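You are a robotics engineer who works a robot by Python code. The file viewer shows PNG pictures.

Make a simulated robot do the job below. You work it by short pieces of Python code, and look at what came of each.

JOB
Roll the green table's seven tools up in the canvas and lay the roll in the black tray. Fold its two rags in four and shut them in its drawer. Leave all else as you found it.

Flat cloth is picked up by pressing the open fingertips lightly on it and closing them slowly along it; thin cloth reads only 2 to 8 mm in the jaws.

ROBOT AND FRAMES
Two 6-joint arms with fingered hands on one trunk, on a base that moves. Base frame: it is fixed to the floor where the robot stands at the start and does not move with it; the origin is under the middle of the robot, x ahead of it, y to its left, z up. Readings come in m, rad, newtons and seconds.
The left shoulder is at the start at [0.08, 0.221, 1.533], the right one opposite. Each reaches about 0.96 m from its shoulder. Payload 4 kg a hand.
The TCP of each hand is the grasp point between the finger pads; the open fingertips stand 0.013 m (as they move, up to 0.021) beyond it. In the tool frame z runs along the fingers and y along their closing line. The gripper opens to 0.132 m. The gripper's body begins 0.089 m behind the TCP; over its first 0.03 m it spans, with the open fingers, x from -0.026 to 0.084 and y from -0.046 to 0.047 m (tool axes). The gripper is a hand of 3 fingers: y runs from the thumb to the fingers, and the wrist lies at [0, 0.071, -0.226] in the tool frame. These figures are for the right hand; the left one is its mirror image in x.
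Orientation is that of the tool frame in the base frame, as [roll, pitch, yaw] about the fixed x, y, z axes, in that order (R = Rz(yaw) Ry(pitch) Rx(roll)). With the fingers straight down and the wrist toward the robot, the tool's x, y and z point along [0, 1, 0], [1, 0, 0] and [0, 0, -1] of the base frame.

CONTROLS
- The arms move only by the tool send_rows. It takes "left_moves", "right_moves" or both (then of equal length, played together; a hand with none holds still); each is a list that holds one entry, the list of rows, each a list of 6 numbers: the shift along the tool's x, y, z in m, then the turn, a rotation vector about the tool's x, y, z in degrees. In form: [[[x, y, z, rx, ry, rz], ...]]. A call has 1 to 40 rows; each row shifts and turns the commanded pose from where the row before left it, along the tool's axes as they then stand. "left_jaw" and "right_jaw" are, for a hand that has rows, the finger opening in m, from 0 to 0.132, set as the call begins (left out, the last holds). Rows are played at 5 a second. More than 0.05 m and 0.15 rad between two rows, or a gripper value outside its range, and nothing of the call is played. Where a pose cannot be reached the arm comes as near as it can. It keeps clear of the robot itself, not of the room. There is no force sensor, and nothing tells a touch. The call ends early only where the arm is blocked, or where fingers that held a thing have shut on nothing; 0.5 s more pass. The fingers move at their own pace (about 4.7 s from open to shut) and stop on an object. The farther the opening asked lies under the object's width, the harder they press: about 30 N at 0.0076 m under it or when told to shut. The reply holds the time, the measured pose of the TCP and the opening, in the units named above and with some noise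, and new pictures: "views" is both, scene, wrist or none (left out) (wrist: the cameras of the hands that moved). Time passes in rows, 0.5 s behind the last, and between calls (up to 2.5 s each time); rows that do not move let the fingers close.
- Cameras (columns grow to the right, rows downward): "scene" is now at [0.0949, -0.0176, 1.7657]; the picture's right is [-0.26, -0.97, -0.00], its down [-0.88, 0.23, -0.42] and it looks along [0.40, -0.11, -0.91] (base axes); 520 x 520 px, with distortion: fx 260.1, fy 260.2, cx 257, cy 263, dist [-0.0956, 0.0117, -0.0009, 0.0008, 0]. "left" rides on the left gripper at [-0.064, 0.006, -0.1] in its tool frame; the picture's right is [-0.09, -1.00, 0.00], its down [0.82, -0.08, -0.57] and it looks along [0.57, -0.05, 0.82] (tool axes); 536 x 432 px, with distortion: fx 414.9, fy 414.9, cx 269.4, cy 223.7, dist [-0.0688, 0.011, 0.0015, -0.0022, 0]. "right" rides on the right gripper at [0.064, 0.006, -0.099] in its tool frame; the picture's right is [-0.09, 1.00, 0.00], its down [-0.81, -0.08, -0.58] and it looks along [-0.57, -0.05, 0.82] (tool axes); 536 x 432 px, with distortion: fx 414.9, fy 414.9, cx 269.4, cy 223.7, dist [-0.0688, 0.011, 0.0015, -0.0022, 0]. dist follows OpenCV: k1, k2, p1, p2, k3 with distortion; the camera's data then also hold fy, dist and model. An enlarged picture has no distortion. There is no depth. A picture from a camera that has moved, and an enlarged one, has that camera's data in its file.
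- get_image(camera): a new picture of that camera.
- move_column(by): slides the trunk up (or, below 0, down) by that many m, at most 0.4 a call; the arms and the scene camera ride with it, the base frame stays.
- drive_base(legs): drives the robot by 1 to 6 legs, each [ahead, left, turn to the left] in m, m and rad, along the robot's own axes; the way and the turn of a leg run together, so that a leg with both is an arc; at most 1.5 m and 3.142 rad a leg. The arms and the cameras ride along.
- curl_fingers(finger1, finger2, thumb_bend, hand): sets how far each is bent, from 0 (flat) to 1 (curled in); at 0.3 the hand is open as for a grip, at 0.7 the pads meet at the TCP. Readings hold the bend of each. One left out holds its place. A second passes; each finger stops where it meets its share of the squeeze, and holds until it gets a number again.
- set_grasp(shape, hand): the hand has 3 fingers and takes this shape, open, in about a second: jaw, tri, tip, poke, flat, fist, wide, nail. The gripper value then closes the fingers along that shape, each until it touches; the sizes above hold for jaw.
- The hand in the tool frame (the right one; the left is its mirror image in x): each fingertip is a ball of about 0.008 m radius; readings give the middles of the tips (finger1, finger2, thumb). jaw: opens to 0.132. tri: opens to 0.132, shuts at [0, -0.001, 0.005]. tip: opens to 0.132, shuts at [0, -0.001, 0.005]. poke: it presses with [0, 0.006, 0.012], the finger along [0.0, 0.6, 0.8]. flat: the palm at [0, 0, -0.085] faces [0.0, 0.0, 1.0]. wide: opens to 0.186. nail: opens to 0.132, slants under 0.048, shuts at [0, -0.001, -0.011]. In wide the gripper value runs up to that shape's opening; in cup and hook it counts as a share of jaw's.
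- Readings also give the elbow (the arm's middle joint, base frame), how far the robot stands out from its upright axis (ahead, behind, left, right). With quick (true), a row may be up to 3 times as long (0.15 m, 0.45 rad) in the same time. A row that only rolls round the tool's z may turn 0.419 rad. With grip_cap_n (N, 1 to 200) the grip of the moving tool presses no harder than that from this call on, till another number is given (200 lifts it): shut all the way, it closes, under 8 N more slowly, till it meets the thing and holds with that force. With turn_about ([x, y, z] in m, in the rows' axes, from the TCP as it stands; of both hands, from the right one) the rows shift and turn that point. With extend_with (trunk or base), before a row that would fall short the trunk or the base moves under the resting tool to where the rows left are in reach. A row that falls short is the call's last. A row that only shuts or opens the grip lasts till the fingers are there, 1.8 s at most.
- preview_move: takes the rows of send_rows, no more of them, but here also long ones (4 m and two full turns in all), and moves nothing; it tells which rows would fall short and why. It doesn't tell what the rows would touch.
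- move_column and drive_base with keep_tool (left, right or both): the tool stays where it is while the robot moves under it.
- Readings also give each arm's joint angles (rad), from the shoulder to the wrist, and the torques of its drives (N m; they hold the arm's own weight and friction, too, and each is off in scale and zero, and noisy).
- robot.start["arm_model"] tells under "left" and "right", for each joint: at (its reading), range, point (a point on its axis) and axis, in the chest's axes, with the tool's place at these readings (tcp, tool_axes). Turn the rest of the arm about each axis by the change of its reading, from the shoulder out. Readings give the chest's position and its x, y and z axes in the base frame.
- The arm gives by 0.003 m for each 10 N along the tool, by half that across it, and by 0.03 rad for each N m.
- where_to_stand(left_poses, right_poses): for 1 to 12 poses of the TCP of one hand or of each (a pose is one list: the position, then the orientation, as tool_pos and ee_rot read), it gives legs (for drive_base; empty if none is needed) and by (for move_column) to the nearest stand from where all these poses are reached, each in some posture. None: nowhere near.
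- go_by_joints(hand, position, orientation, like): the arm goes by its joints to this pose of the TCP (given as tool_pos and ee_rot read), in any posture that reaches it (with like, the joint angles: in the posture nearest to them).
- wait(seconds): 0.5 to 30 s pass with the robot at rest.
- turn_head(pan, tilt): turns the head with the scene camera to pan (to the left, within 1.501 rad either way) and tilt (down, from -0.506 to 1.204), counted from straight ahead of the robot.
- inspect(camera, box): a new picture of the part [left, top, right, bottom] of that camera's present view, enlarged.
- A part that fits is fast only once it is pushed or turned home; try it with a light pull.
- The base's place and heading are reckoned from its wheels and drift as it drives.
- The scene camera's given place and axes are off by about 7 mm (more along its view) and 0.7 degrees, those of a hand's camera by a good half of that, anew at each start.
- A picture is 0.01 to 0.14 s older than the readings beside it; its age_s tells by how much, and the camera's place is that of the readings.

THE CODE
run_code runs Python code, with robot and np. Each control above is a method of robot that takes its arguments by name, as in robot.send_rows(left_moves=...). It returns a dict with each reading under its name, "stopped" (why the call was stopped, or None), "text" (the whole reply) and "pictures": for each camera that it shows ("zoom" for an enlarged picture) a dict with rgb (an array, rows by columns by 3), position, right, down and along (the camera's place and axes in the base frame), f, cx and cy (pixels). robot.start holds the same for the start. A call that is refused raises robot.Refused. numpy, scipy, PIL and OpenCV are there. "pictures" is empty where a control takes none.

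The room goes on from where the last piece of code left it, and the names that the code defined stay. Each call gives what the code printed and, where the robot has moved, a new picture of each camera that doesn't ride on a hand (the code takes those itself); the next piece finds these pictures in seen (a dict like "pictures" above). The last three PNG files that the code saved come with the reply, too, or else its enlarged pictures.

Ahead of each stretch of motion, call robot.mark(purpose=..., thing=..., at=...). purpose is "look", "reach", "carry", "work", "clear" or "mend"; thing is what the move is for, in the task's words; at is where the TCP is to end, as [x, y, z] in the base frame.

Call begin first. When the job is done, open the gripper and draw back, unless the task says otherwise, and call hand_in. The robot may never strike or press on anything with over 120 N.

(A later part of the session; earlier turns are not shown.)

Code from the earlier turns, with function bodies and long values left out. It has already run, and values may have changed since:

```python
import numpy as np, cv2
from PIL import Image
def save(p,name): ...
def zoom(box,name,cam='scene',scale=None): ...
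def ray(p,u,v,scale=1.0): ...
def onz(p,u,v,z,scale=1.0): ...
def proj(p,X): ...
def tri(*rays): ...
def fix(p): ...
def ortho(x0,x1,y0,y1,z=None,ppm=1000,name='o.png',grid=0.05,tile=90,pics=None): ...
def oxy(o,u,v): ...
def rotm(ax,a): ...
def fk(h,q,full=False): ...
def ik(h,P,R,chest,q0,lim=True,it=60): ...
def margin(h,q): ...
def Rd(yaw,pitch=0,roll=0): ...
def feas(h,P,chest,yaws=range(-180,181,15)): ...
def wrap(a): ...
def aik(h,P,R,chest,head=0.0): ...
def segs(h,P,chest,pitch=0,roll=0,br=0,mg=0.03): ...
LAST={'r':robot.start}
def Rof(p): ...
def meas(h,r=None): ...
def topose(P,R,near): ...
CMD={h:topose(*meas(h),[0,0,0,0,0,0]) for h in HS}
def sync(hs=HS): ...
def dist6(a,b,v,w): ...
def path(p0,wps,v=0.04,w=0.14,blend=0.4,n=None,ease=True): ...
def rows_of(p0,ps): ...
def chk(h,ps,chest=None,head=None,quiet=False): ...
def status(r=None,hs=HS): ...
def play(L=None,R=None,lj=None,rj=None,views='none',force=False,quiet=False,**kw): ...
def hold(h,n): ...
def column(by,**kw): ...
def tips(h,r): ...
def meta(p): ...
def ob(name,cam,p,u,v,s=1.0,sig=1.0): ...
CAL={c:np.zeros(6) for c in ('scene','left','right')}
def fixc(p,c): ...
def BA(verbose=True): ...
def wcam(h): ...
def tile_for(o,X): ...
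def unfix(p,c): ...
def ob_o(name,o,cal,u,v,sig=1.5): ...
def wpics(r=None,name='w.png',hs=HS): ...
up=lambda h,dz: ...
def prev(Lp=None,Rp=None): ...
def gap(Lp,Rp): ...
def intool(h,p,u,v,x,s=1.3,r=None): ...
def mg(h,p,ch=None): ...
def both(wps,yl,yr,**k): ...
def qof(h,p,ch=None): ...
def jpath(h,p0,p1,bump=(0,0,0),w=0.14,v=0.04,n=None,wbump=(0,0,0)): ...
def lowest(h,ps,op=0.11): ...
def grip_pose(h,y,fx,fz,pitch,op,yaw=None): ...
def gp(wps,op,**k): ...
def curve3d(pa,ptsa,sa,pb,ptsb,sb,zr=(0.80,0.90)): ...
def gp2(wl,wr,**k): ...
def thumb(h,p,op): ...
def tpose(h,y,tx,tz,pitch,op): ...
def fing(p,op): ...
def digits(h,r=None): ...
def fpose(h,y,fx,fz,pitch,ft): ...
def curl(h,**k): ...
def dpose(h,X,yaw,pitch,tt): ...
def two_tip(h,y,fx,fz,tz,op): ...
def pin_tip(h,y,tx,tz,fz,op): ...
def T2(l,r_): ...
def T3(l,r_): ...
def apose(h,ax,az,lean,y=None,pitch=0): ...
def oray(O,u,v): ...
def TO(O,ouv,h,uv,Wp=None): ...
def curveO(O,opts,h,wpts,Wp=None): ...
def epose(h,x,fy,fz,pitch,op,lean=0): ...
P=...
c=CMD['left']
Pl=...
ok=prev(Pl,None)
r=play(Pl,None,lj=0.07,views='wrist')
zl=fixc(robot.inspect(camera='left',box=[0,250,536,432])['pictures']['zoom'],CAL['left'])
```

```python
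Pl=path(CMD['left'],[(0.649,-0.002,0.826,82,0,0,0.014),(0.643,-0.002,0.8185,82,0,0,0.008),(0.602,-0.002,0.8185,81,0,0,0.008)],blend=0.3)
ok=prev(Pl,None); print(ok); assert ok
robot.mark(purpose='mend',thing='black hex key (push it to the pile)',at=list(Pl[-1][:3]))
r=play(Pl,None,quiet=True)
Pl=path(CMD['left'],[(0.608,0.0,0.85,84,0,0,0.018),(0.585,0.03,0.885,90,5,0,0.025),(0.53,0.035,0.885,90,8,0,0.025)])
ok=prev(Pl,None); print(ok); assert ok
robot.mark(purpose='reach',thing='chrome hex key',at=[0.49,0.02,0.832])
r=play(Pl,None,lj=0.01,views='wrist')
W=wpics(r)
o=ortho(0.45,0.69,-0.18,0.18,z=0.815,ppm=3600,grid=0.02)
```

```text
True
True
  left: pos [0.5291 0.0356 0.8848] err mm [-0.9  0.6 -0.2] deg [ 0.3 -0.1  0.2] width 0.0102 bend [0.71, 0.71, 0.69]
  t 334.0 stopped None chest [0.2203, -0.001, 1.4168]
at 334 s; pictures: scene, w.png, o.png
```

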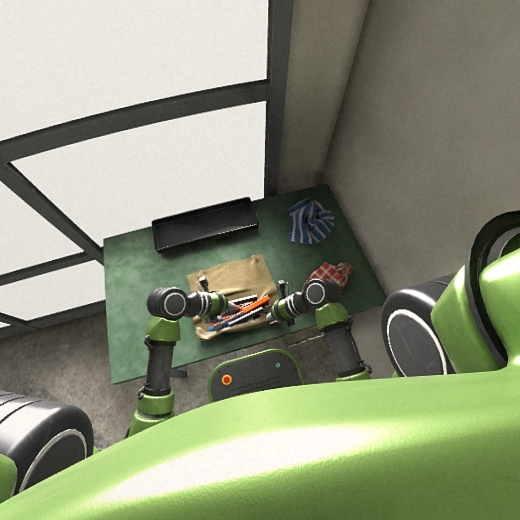

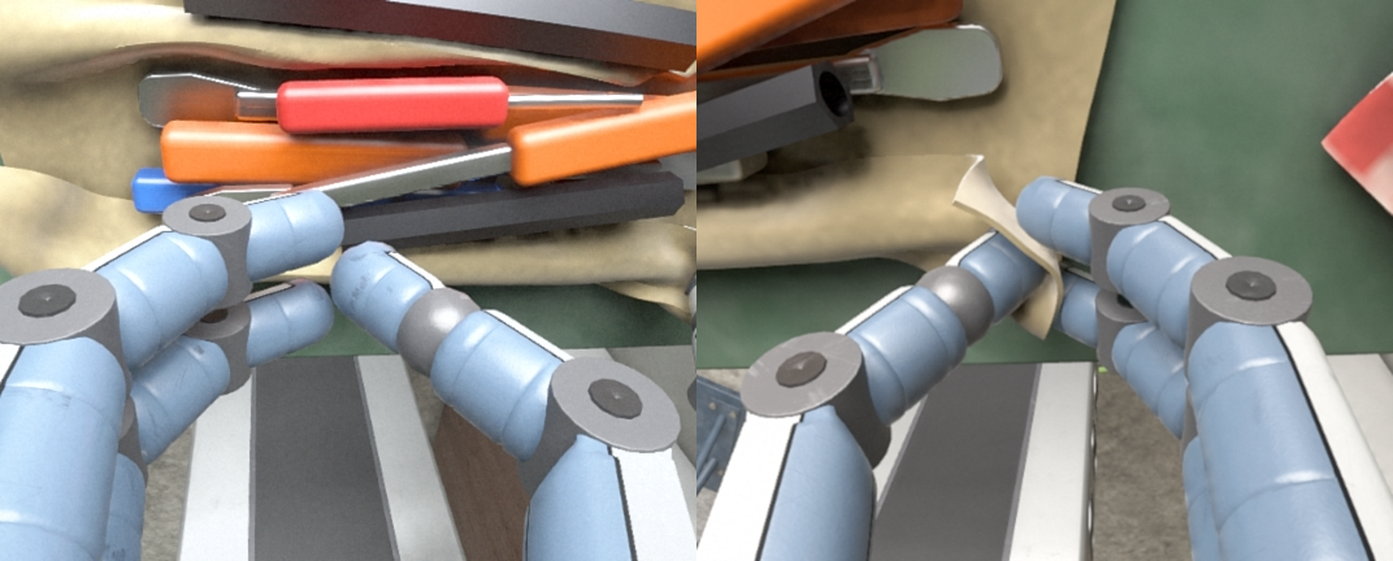

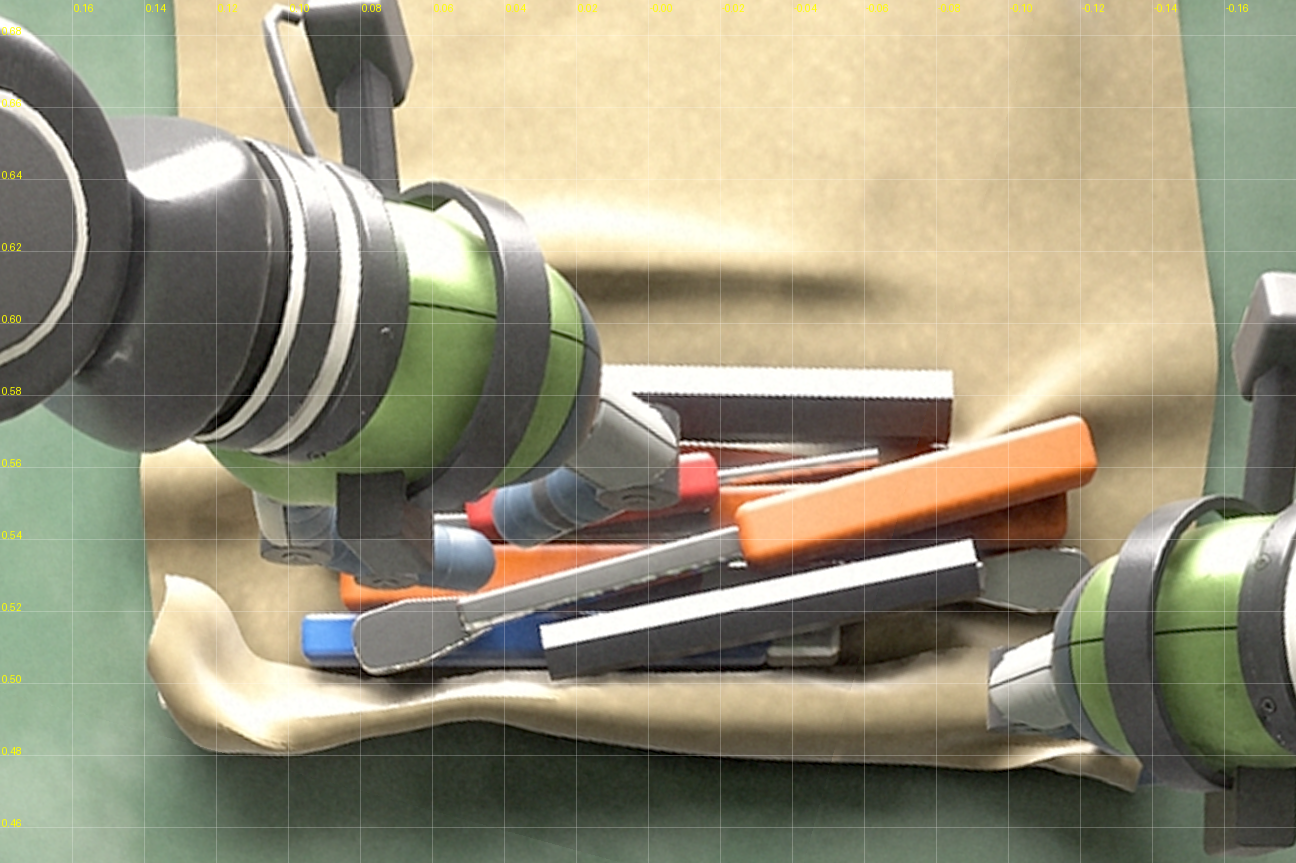

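```python
Pl=path(CMD['left'],[(0.475,0.012,0.872,90,6,0,0.022),(0.461,0.004,0.845,90,5,0,0.016),(0.466,0.004,0.8325,90,5,0,0.01),(0.498,0.004,0.8325,90,5,0,0.006)],blend=0.3)
gap(Pl,[CMD['right']]); ok=prev(Pl,None); print(ok); assert ok
robot.mark(purpose='mend',thing='chrome hex key (nudge to the middle)',at=list(Pl[-1][:3]))
r=play(Pl,None,views='wrist')
W=wpics(r)
o=ortho(0.45,0.69,-0.18,0.18,z=0.815,ppm=3600,grid=0.02)
```

```text
hands gap min 0.037 at row 9
True
  left: pos [0.4972 0.0041 0.8322] err mm [-0.8  0.1 -0.3] deg [-0.  -0.2  0.3] width 0.0093 bend [0.67, 0.67, 0.67]
  t 337.1 stopped None chest [0.22, -0.0011, 1.4168]
at 337 s; pictures: scene, w.png, o.png
```

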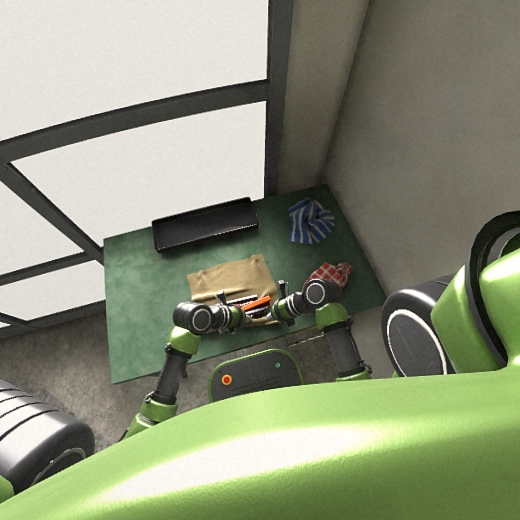

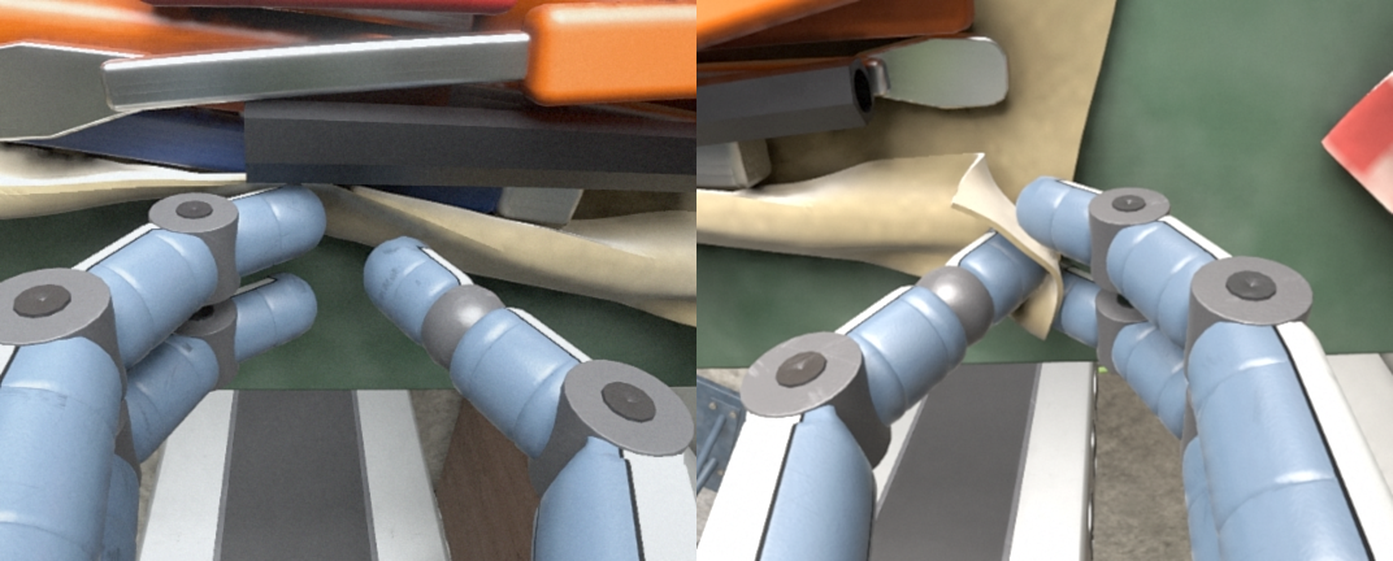

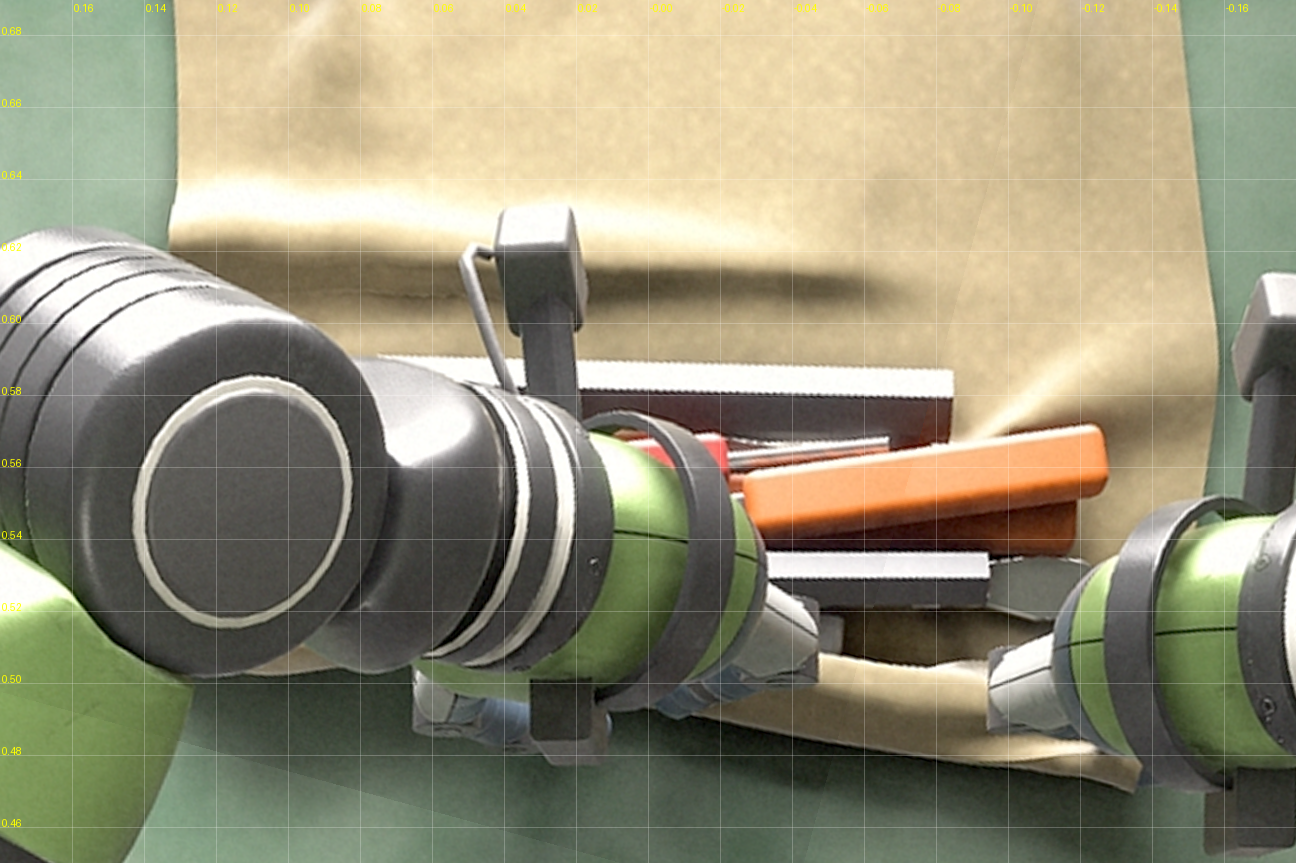

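```python
Pl=path(CMD['left'],[(0.482,0.01,0.838,90,5,0,0.012),(0.485,0.06,0.875,90,8,0,0.025),(0.53,0.155,0.875,90,15,0,0.03)])
ok=prev(Pl,None); print(ok); assert ok
robot.mark(purpose='reach',thing='canvas hem',at=[0.52,0.13,0.83])
r=play(Pl,None,lj=0.036,views='wrist')
W=wpics(r)
o=ortho(0.45,0.78,-0.18,0.18,z=0.803,ppm=3400,grid=0.02)
```

```text
True
  left: pos [0.5293 0.1553 0.8746] err mm [-0.7  0.3 -0.4] deg [-0.1 -0.2  0. ] width 0.0357 bend [0.59, 0.59, 0.59]
  t 339.6 stopped None chest [0.2201, -0.0008, 1.4168]
at 340 s; pictures: scene, w.png, o.png
```

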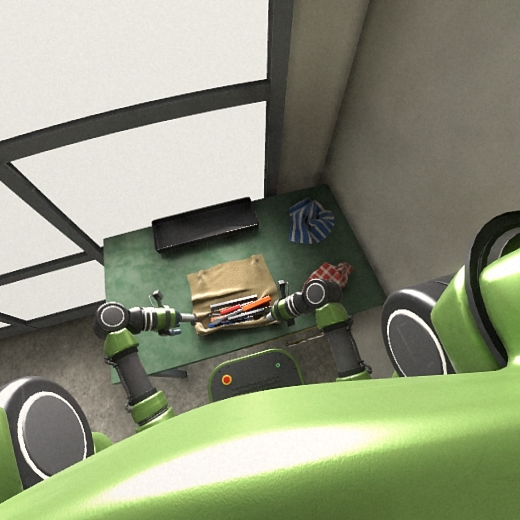

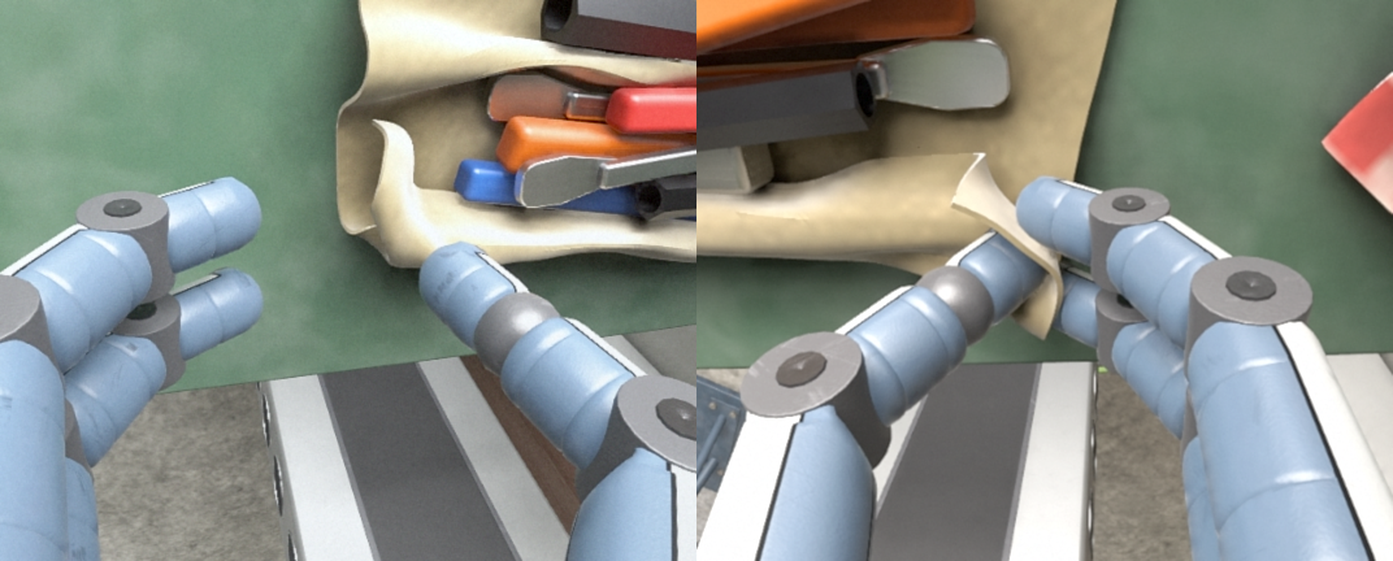

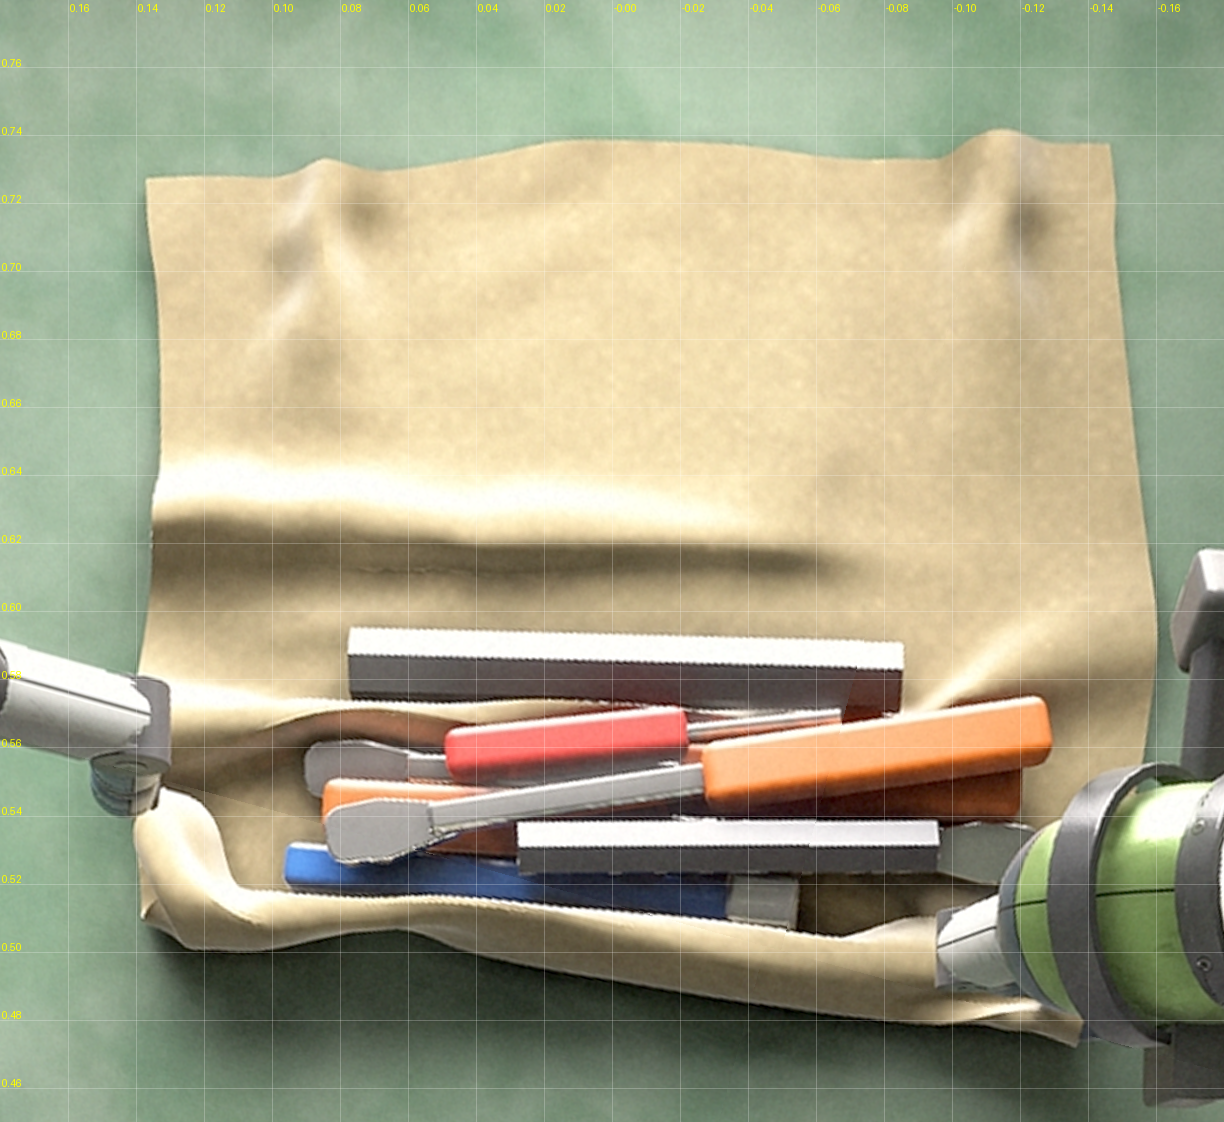

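```python
print(curveO(o,[(135,820),(136,850),(146,885),(158,908)],'left',[(375,122),(385,140),(382,170),(375,200),(378,225)]))
print(curveO(o,[(180,792),(210,815),(222,860),(232,885),(280,892),(400,897),(520,905)],'left',[(375,122),(400,128),(413,150),(415,185),(450,195),(520,208),(620,215),(690,222)]))
```

```text
[[ 0.5307  0.1347  0.834   0.5458]
 [ 0.5216  0.1339  0.8365  0.2943]
 [ 0.5141  0.1329  0.8265 10.2885]
 [ 0.5092  0.1307  0.819  12.8287]]
[[0.5441 0.1252 0.814  0.2396]
 [0.5312 0.1129 0.8375 0.287 ]
 [0.524  0.1128 0.8155 0.1691]
 [0.519  0.1113 0.806  4.4058]
 [0.5166 0.0971 0.8075 0.3567]
 [0.5134 0.0613 0.815  0.2799]
 [0.5107 0.0264 0.8165 0.8087]]
at 340 s; pictures: none, as the robot has not moved
```

```python
h='left'
Pl=path(CMD[h],[tuple(epose(h,0.529,0.160,0.822,20,0.036))+(0.015,),tuple(epose(h,0.529,0.145,0.8165,20,0.036))+(0.01,),tuple(epose(h,0.527,0.126,0.818,20,0.036))+(0.008,)])
n=8; P2=[epose(h,0.526,0.126,0.818+0.010*min(1,(k+1)/6),20,max(0,0.036-0.005*(k+1))) for k in range(n)]
ok=prev(Pl+P2,None); print(ok); assert ok
r=play(Pl,None,quiet=True)
r=play(P2,None,lj=0.0,views='wrist',grip_cap_n=10)
print(np.round(tips(h,r),4).tolist())
W=wpics(r)
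```

```text
True
  left: pos [0.5252 0.1206 0.8348] err mm [-0.8  0.4 -0.6] deg [-0. -0.  0.] width 0.0 bend [0.7, 0.7, 0.7]
  t 343.7 stopped None chest [0.2201, -0.0009, 1.4168]
[[0.5371, 0.1257, 0.8272], [0.5132, 0.1251, 0.827], [0.525, 0.1135, 0.8311]]
at 344 s; pictures: scene, w.png
```

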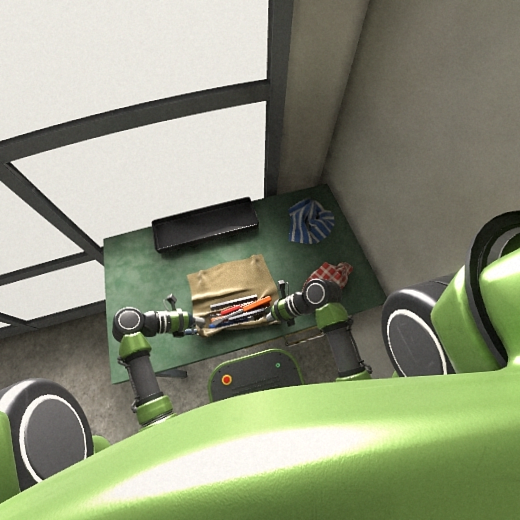

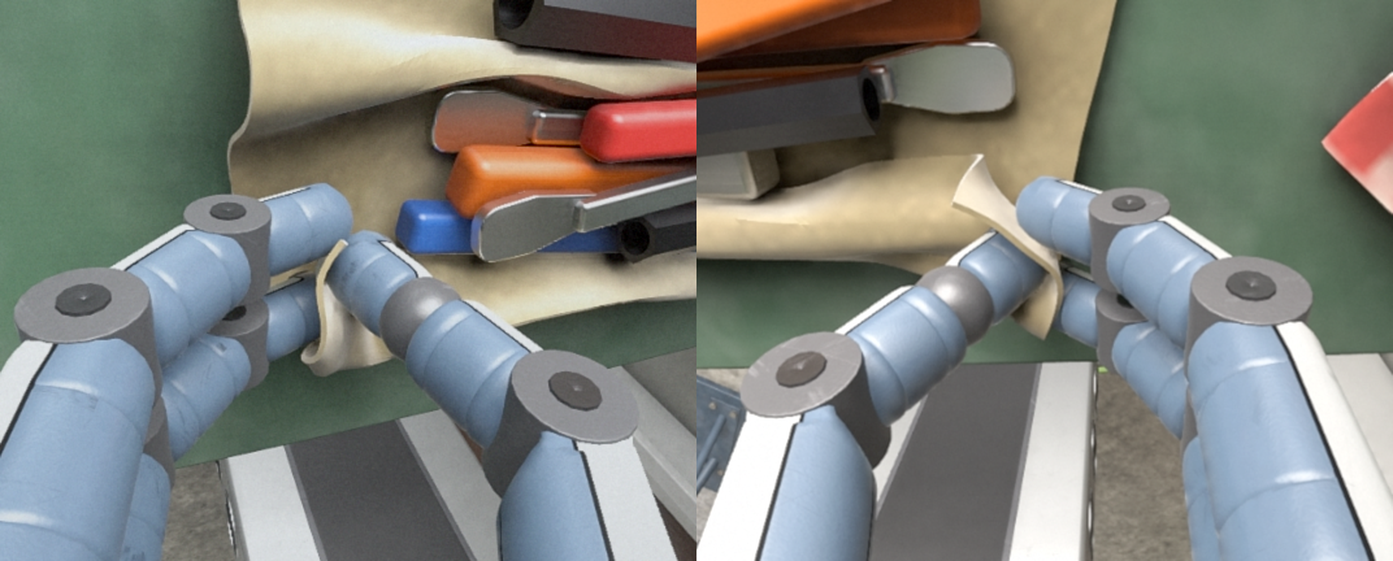

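```python
O=ortho(0.42,0.80,-0.24,0.24,z=0.815,ppm=2200,grid=0.02)
W=wpics()
s=robot.get_image(camera='scene')['pictures']['scene']
Image.fromarray(s['rgb']).resize((1040,1040),Image.LANCZOS).save('s.png')
status(); print(tips('left',LAST['r']),tips('right',LAST['r']))
```

```text
left: pos [0.5252 0.1206 0.8348] err mm [-0.8  0.4 -0.6] deg [-0. -0.  0.] width 0.0 bend [0.7, 0.7, 0.7]
  right: pos [ 0.4877 -0.134   0.8348] err mm [-0.3  0.   0.8] deg [ 0.2 -0.  -0. ] width 0.0 bend [0.71, 0.71, 0.7]
  t 343.7 stopped None chest [0.2201, -0.0009, 1.4168]
[[0.5371 0.1257 0.8272]
 [0.5132 0.1251 0.827 ]
 [0.525  0.1135 0.8311]] [[ 0.5001 -0.1369  0.83  ]
 [ 0.4759 -0.1378  0.8279]
 [ 0.4879 -0.1268  0.8295]]
at 344 s; pictures: o.png, w.png, s.png
```

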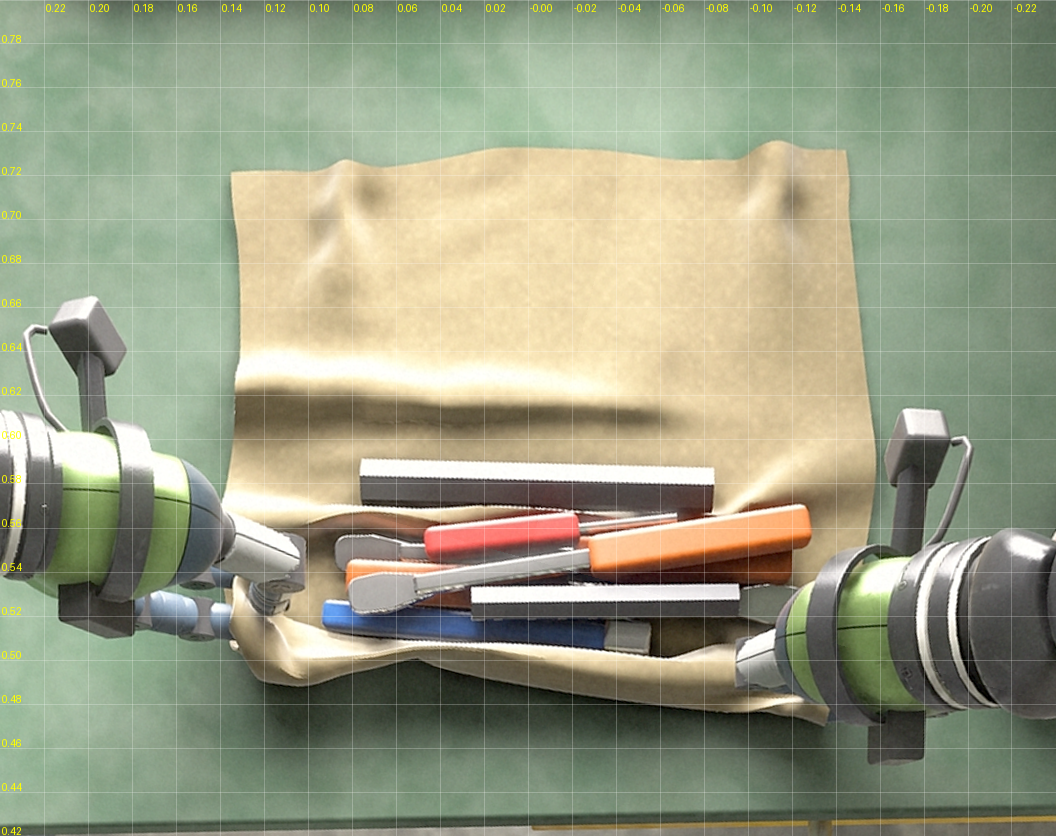

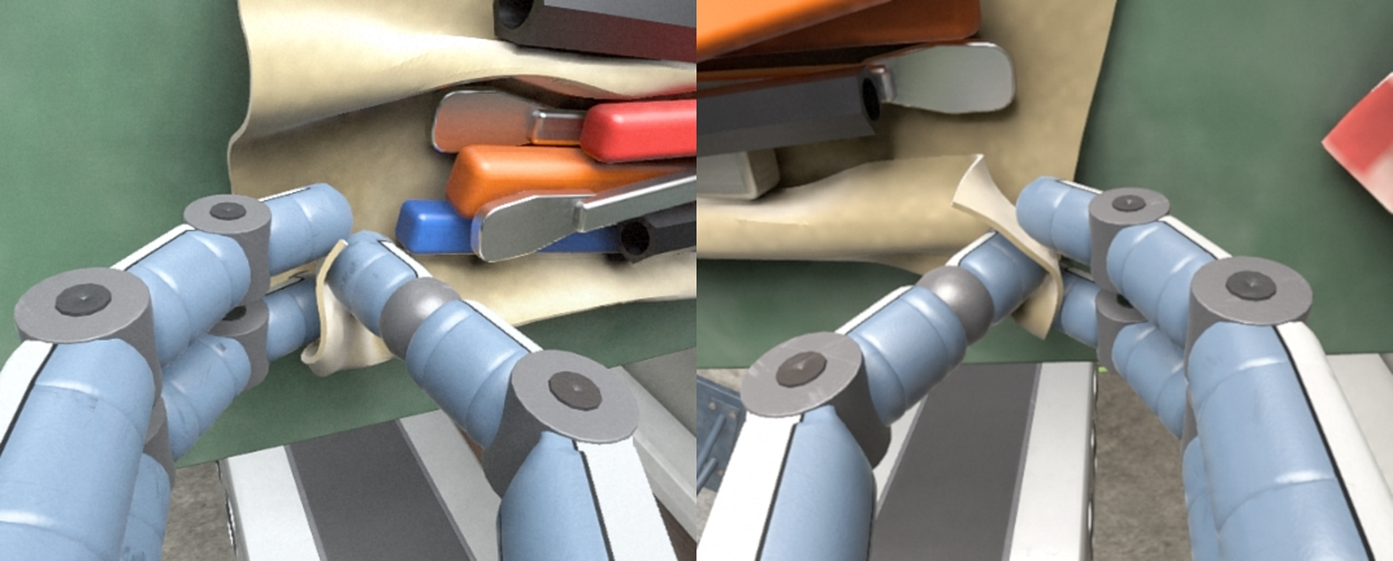

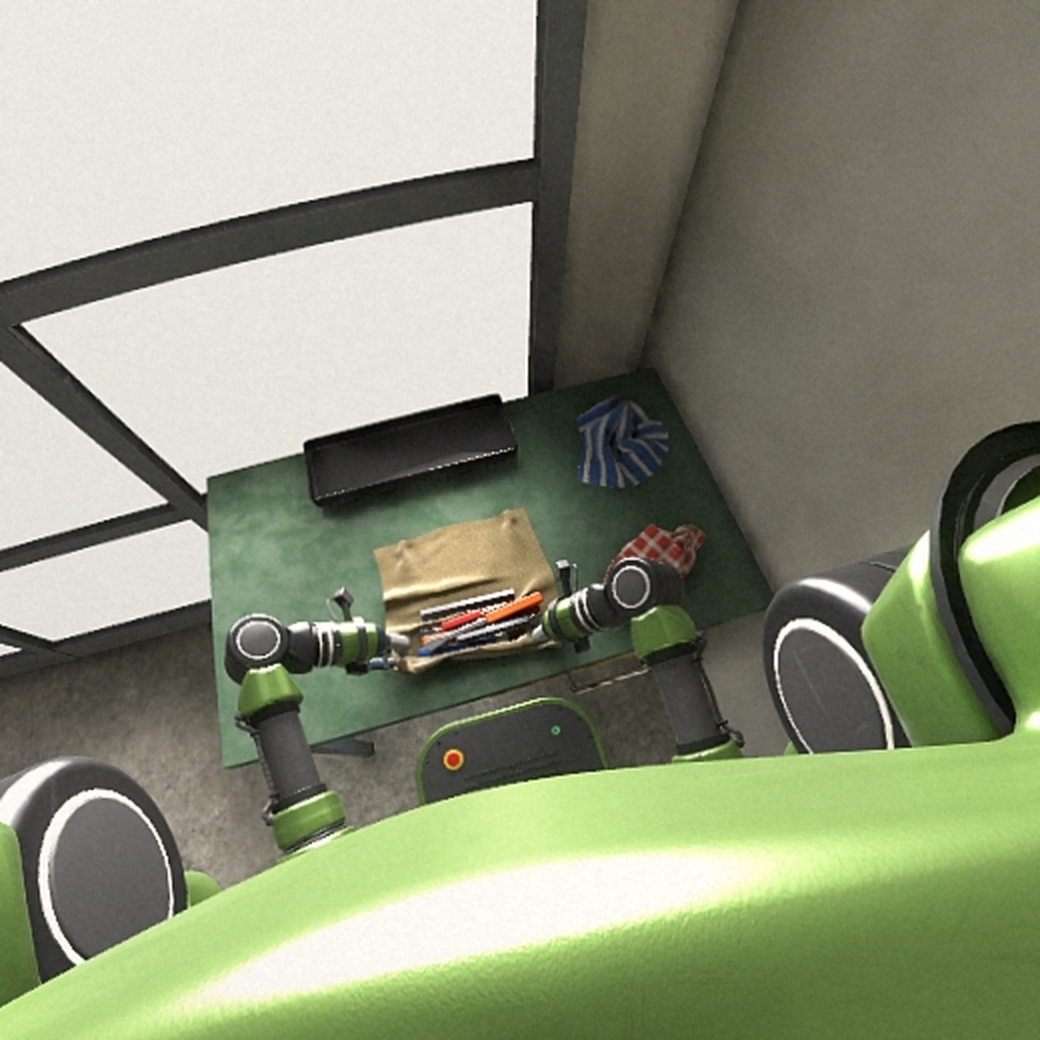

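```python
robot.mark(purpose='work',thing='canvas',at=[0.585,0.12,0.845])
Lp=path(CMD['left'],[(0.518,0.121,0.858,90,15,0),(0.515,0.122,0.878,90,12,0)],v=0.008)
Rp=path(CMD['right'],[(0.497,-0.135,0.848,-90,7,2),(0.508,-0.136,0.861,-90,8,0)],v=0.008,n=len(Lp))
print(len(Lp),len(Rp)); assert prev(Lp,Rp)
r=play(Lp,Rp,views='wrist',grip_cap_n=18)
W=wpics(r); O=ortho(0.42,0.80,-0.24,0.24,z=0.815,ppm=2200,grid=0.02)
```

```text
7 7
  left: pos [0.5144 0.1223 0.8775] err mm [-0.6  0.3 -0.5] deg [-0.  -0.2  0. ] width 0.0 bend [0.71, 0.7, 0.7]
  right: pos [ 0.508  -0.1365  0.8609] err mm [ 0.  -0.5 -0.1] deg [-0.   0.  -0.1] width 0.0 bend [0.71, 0.71, 0.7]
  t 345.8 stopped None chest [0.2203, -0.001, 1.4167]
at 346 s; pictures: scene, w.png, o.png
```

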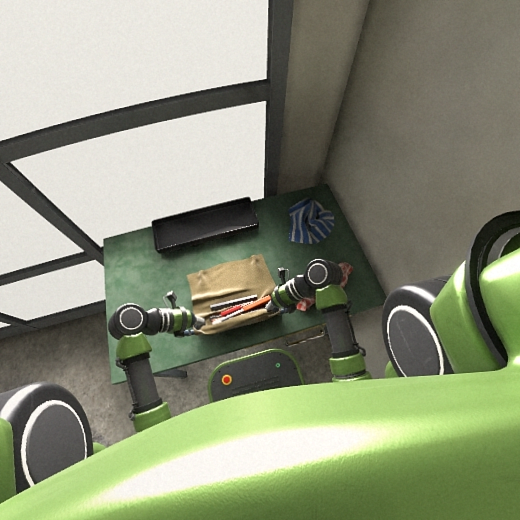

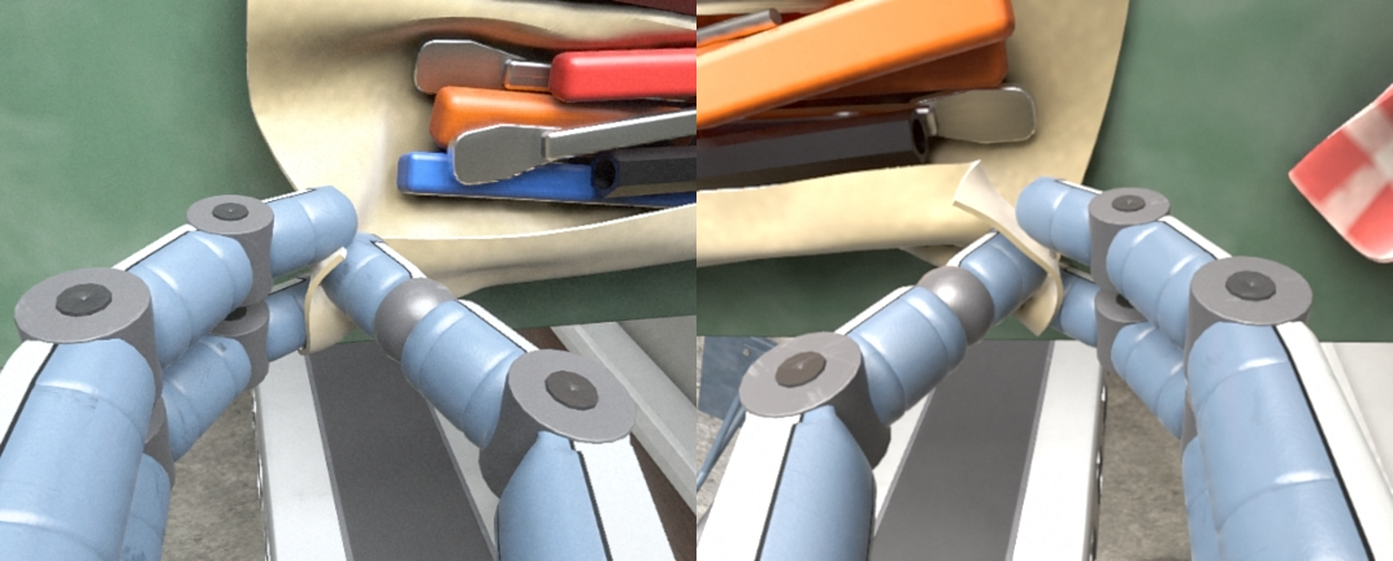

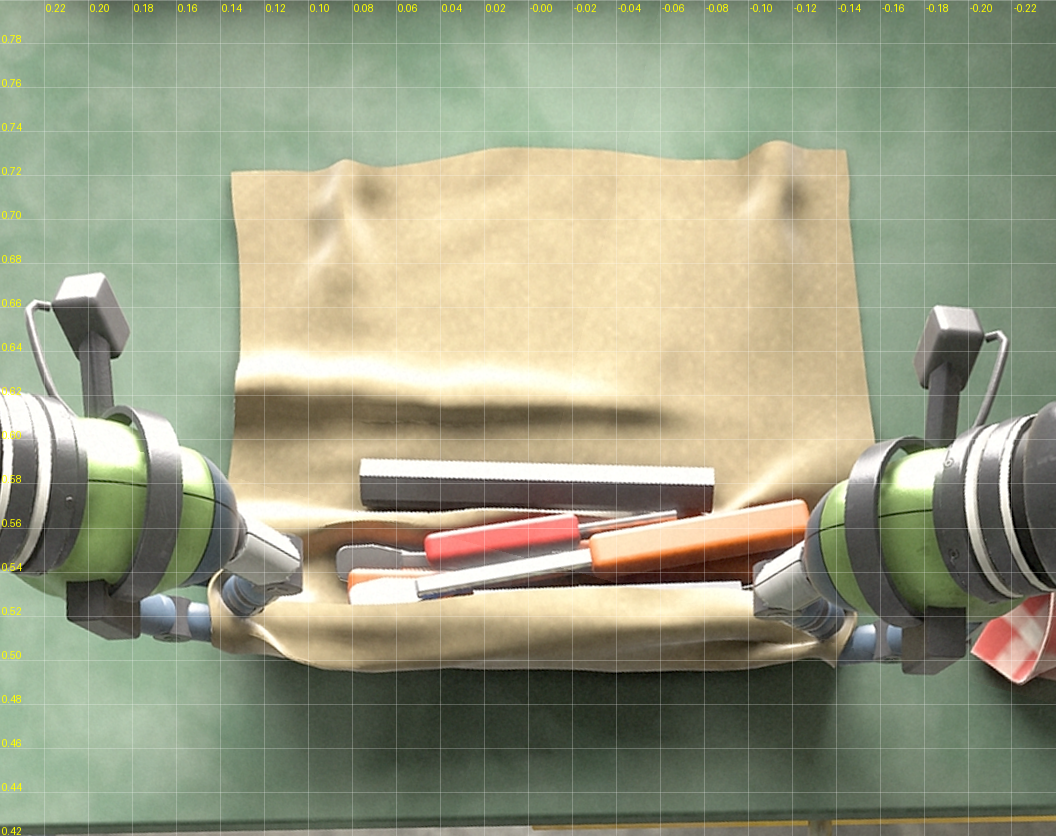

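```python
Lp=path(CMD['left'],[(0.520,0.122,0.893,90,12,0),(0.535,0.122,0.893,90,12,0)],v=0.006)
Rp=path(CMD['right'],[(0.514,-0.137,0.877,-90,10,0),(0.526,-0.137,0.878,-90,10,0)],v=0.006,n=len(Lp))
print(len(Lp),len(Rp)); assert prev(Lp,Rp)
r=play(Lp,Rp,views='wrist')
W=wpics(r); O=ortho(0.42,0.80,-0.24,0.24,z=0.815,ppm=2200,grid=0.02)
```

```text
6 6
  left: pos [0.5346 0.1223 0.892 ] err mm [-0.4  0.3 -1. ] deg [ 0.1 -0.2  0. ] width 0.0 bend [0.71, 0.7, 0.7]
  right: pos [ 0.5253 -0.1373  0.8781] err mm [-0.7 -0.3  0.1] deg [ 0.  -0.  -0.2] width 0.0 bend [0.71, 0.71, 0.7]
  t 347.5 stopped None chest [0.2206, -0.001, 1.4168]
at 347 s; pictures: scene, w.png, o.png
```

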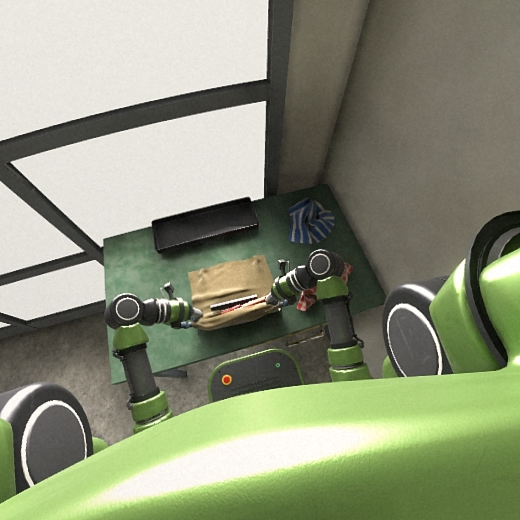

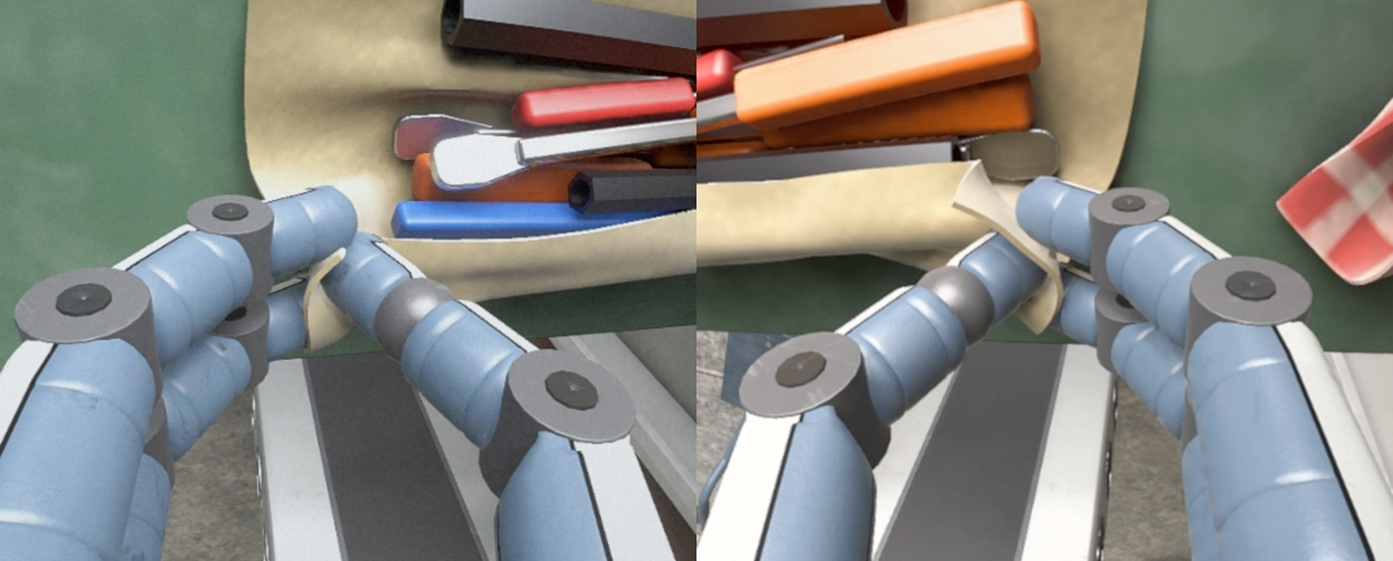

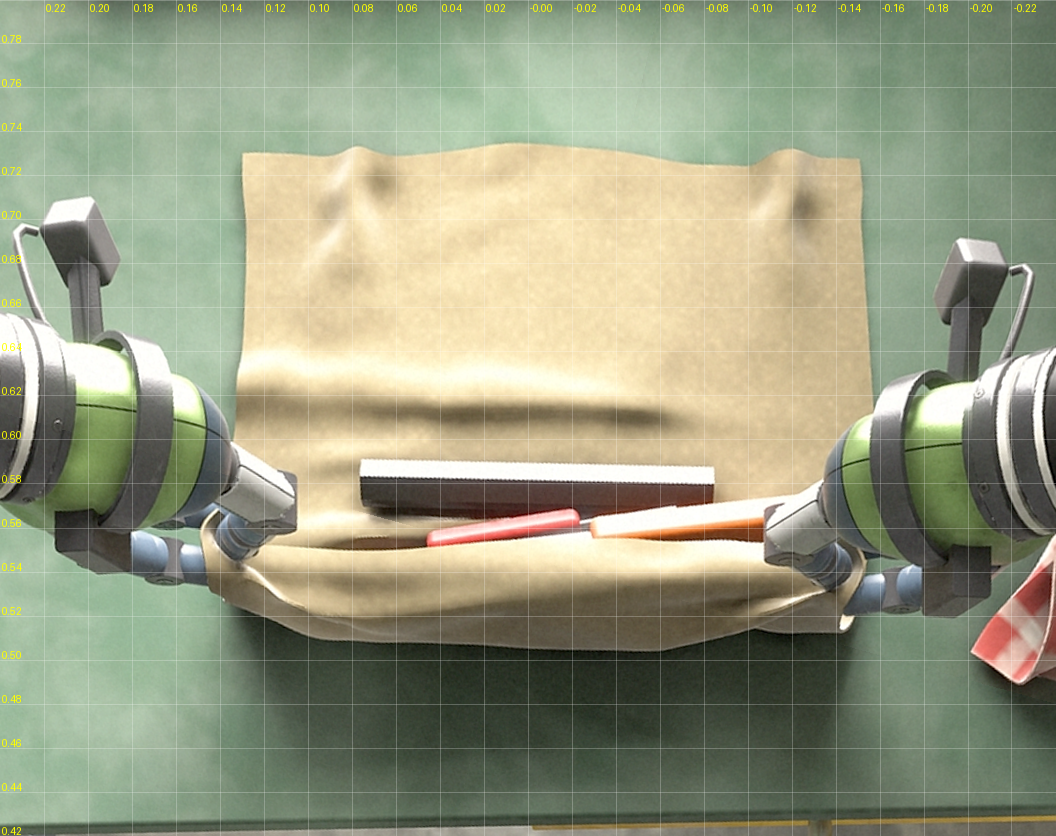

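```python
Lp=path(CMD['left'],[(0.558,0.122,0.883,90,14,0),(0.574,0.122,0.868,90,16,0),(0.582,0.122,0.852,90,18,0)],v=0.008)
Rp=path(CMD['right'],[(0.544,-0.138,0.874,-90,12,0),(0.557,-0.138,0.866,-90,14,0),(0.564,-0.139,0.858,-90,16,0)],v=0.008,n=len(Lp))
print(len(Lp),len(Rp)); assert prev(Lp,Rp)
r=play(Lp,Rp,views='wrist')
W=wpics(r); O=ortho(0.42,0.80,-0.24,0.24,z=0.815,ppm=2200,grid=0.02)
```

```text
10 10
  left: pos [0.5814 0.1225 0.8521] err mm [-0.6  0.5  0.1] deg [ 0.1  0.1 -0. ] width 0.0 bend [0.71, 0.7, 0.7]
  right: pos [ 0.5638 -0.1392  0.8586] err mm [-0.2 -0.2  0.6] deg [ 0.  -0.  -0.1] width 0.0 bend [0.71, 0.71, 0.7]
  t 349.9 stopped None chest [0.2209, -0.0009, 1.4168]
at 350 s; pictures: scene, w.png, o.png
```

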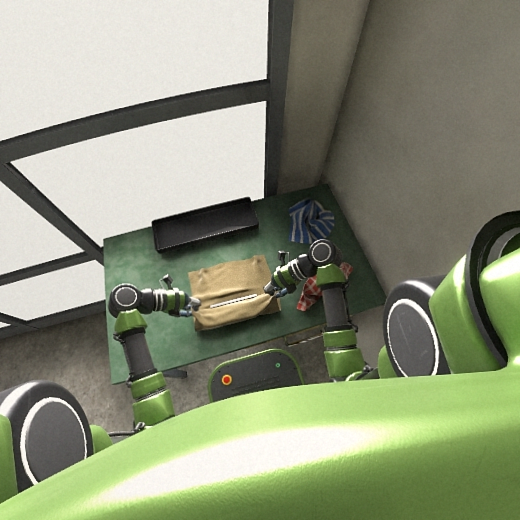

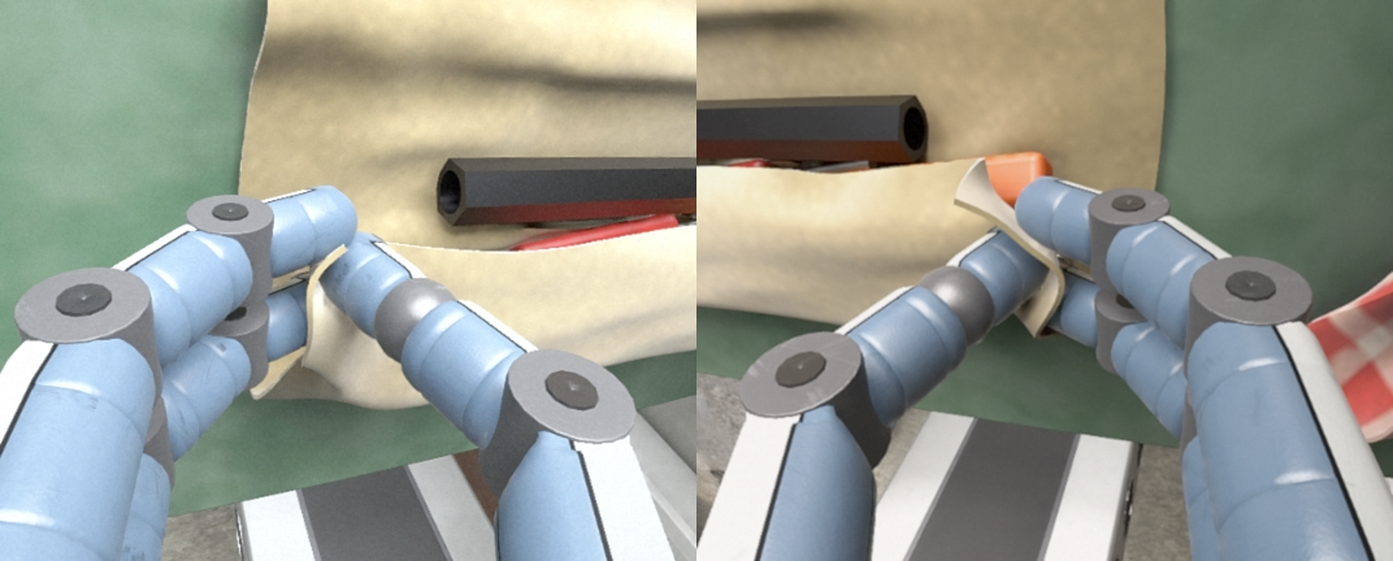

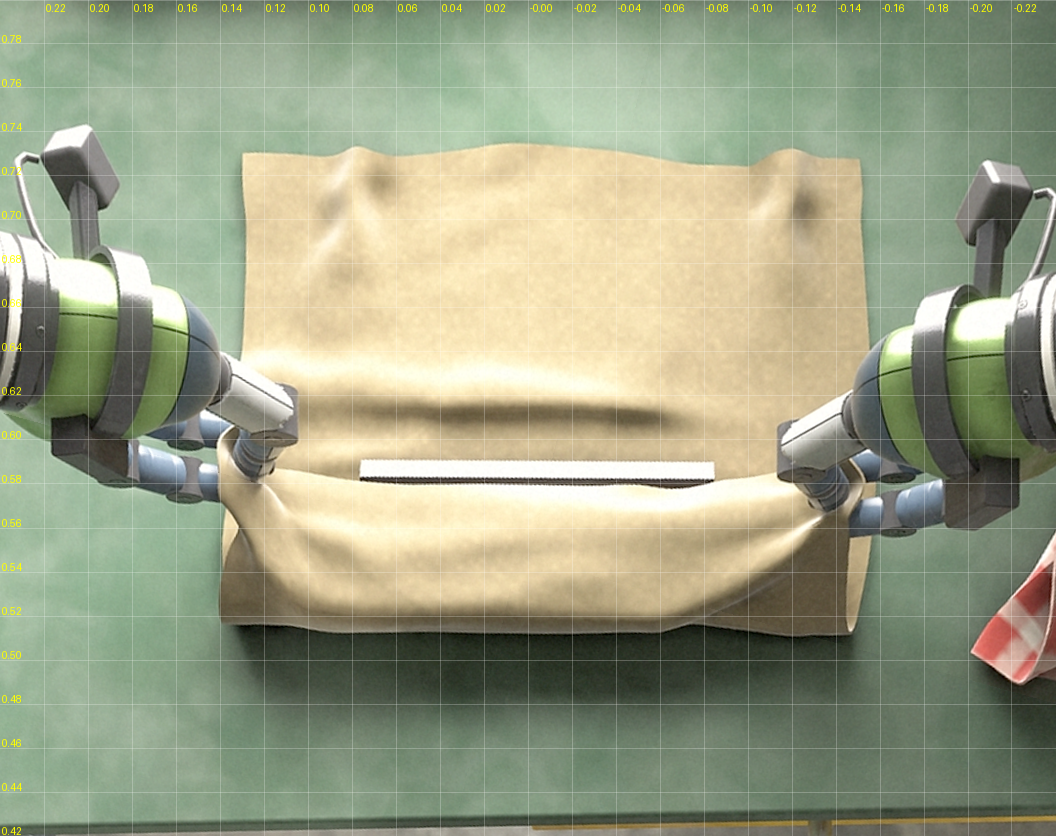

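```python
Lp=path(CMD['left'],[(0.592,0.122,0.842,90,18,0)],v=0.006)
Rp=path(CMD['right'],[(0.576,-0.140,0.852,-90,16,0)],v=0.006,n=len(Lp))
assert prev(Lp,Rp)
r=play(Lp,Rp,views='wrist')
W=wpics(r); O=ortho(0.42,0.80,-0.24,0.24,z=0.83,ppm=2200,grid=0.02)
```

```text
left: pos [0.5915 0.1223 0.8417] err mm [-0.5  0.3 -0.3] deg [ 0.1  0.1 -0. ] width 0.0 bend [0.71, 0.7, 0.7]
  right: pos [ 0.5755 -0.1401  0.8522] err mm [-0.5 -0.1  0.2] deg [ 0.  -0.  -0.1] width 0.0 bend [0.71, 0.71, 0.7]
  t 351.1 stopped None chest [0.2209, -0.0009, 1.4168]
at 351 s; pictures: scene, w.png, o.png
```

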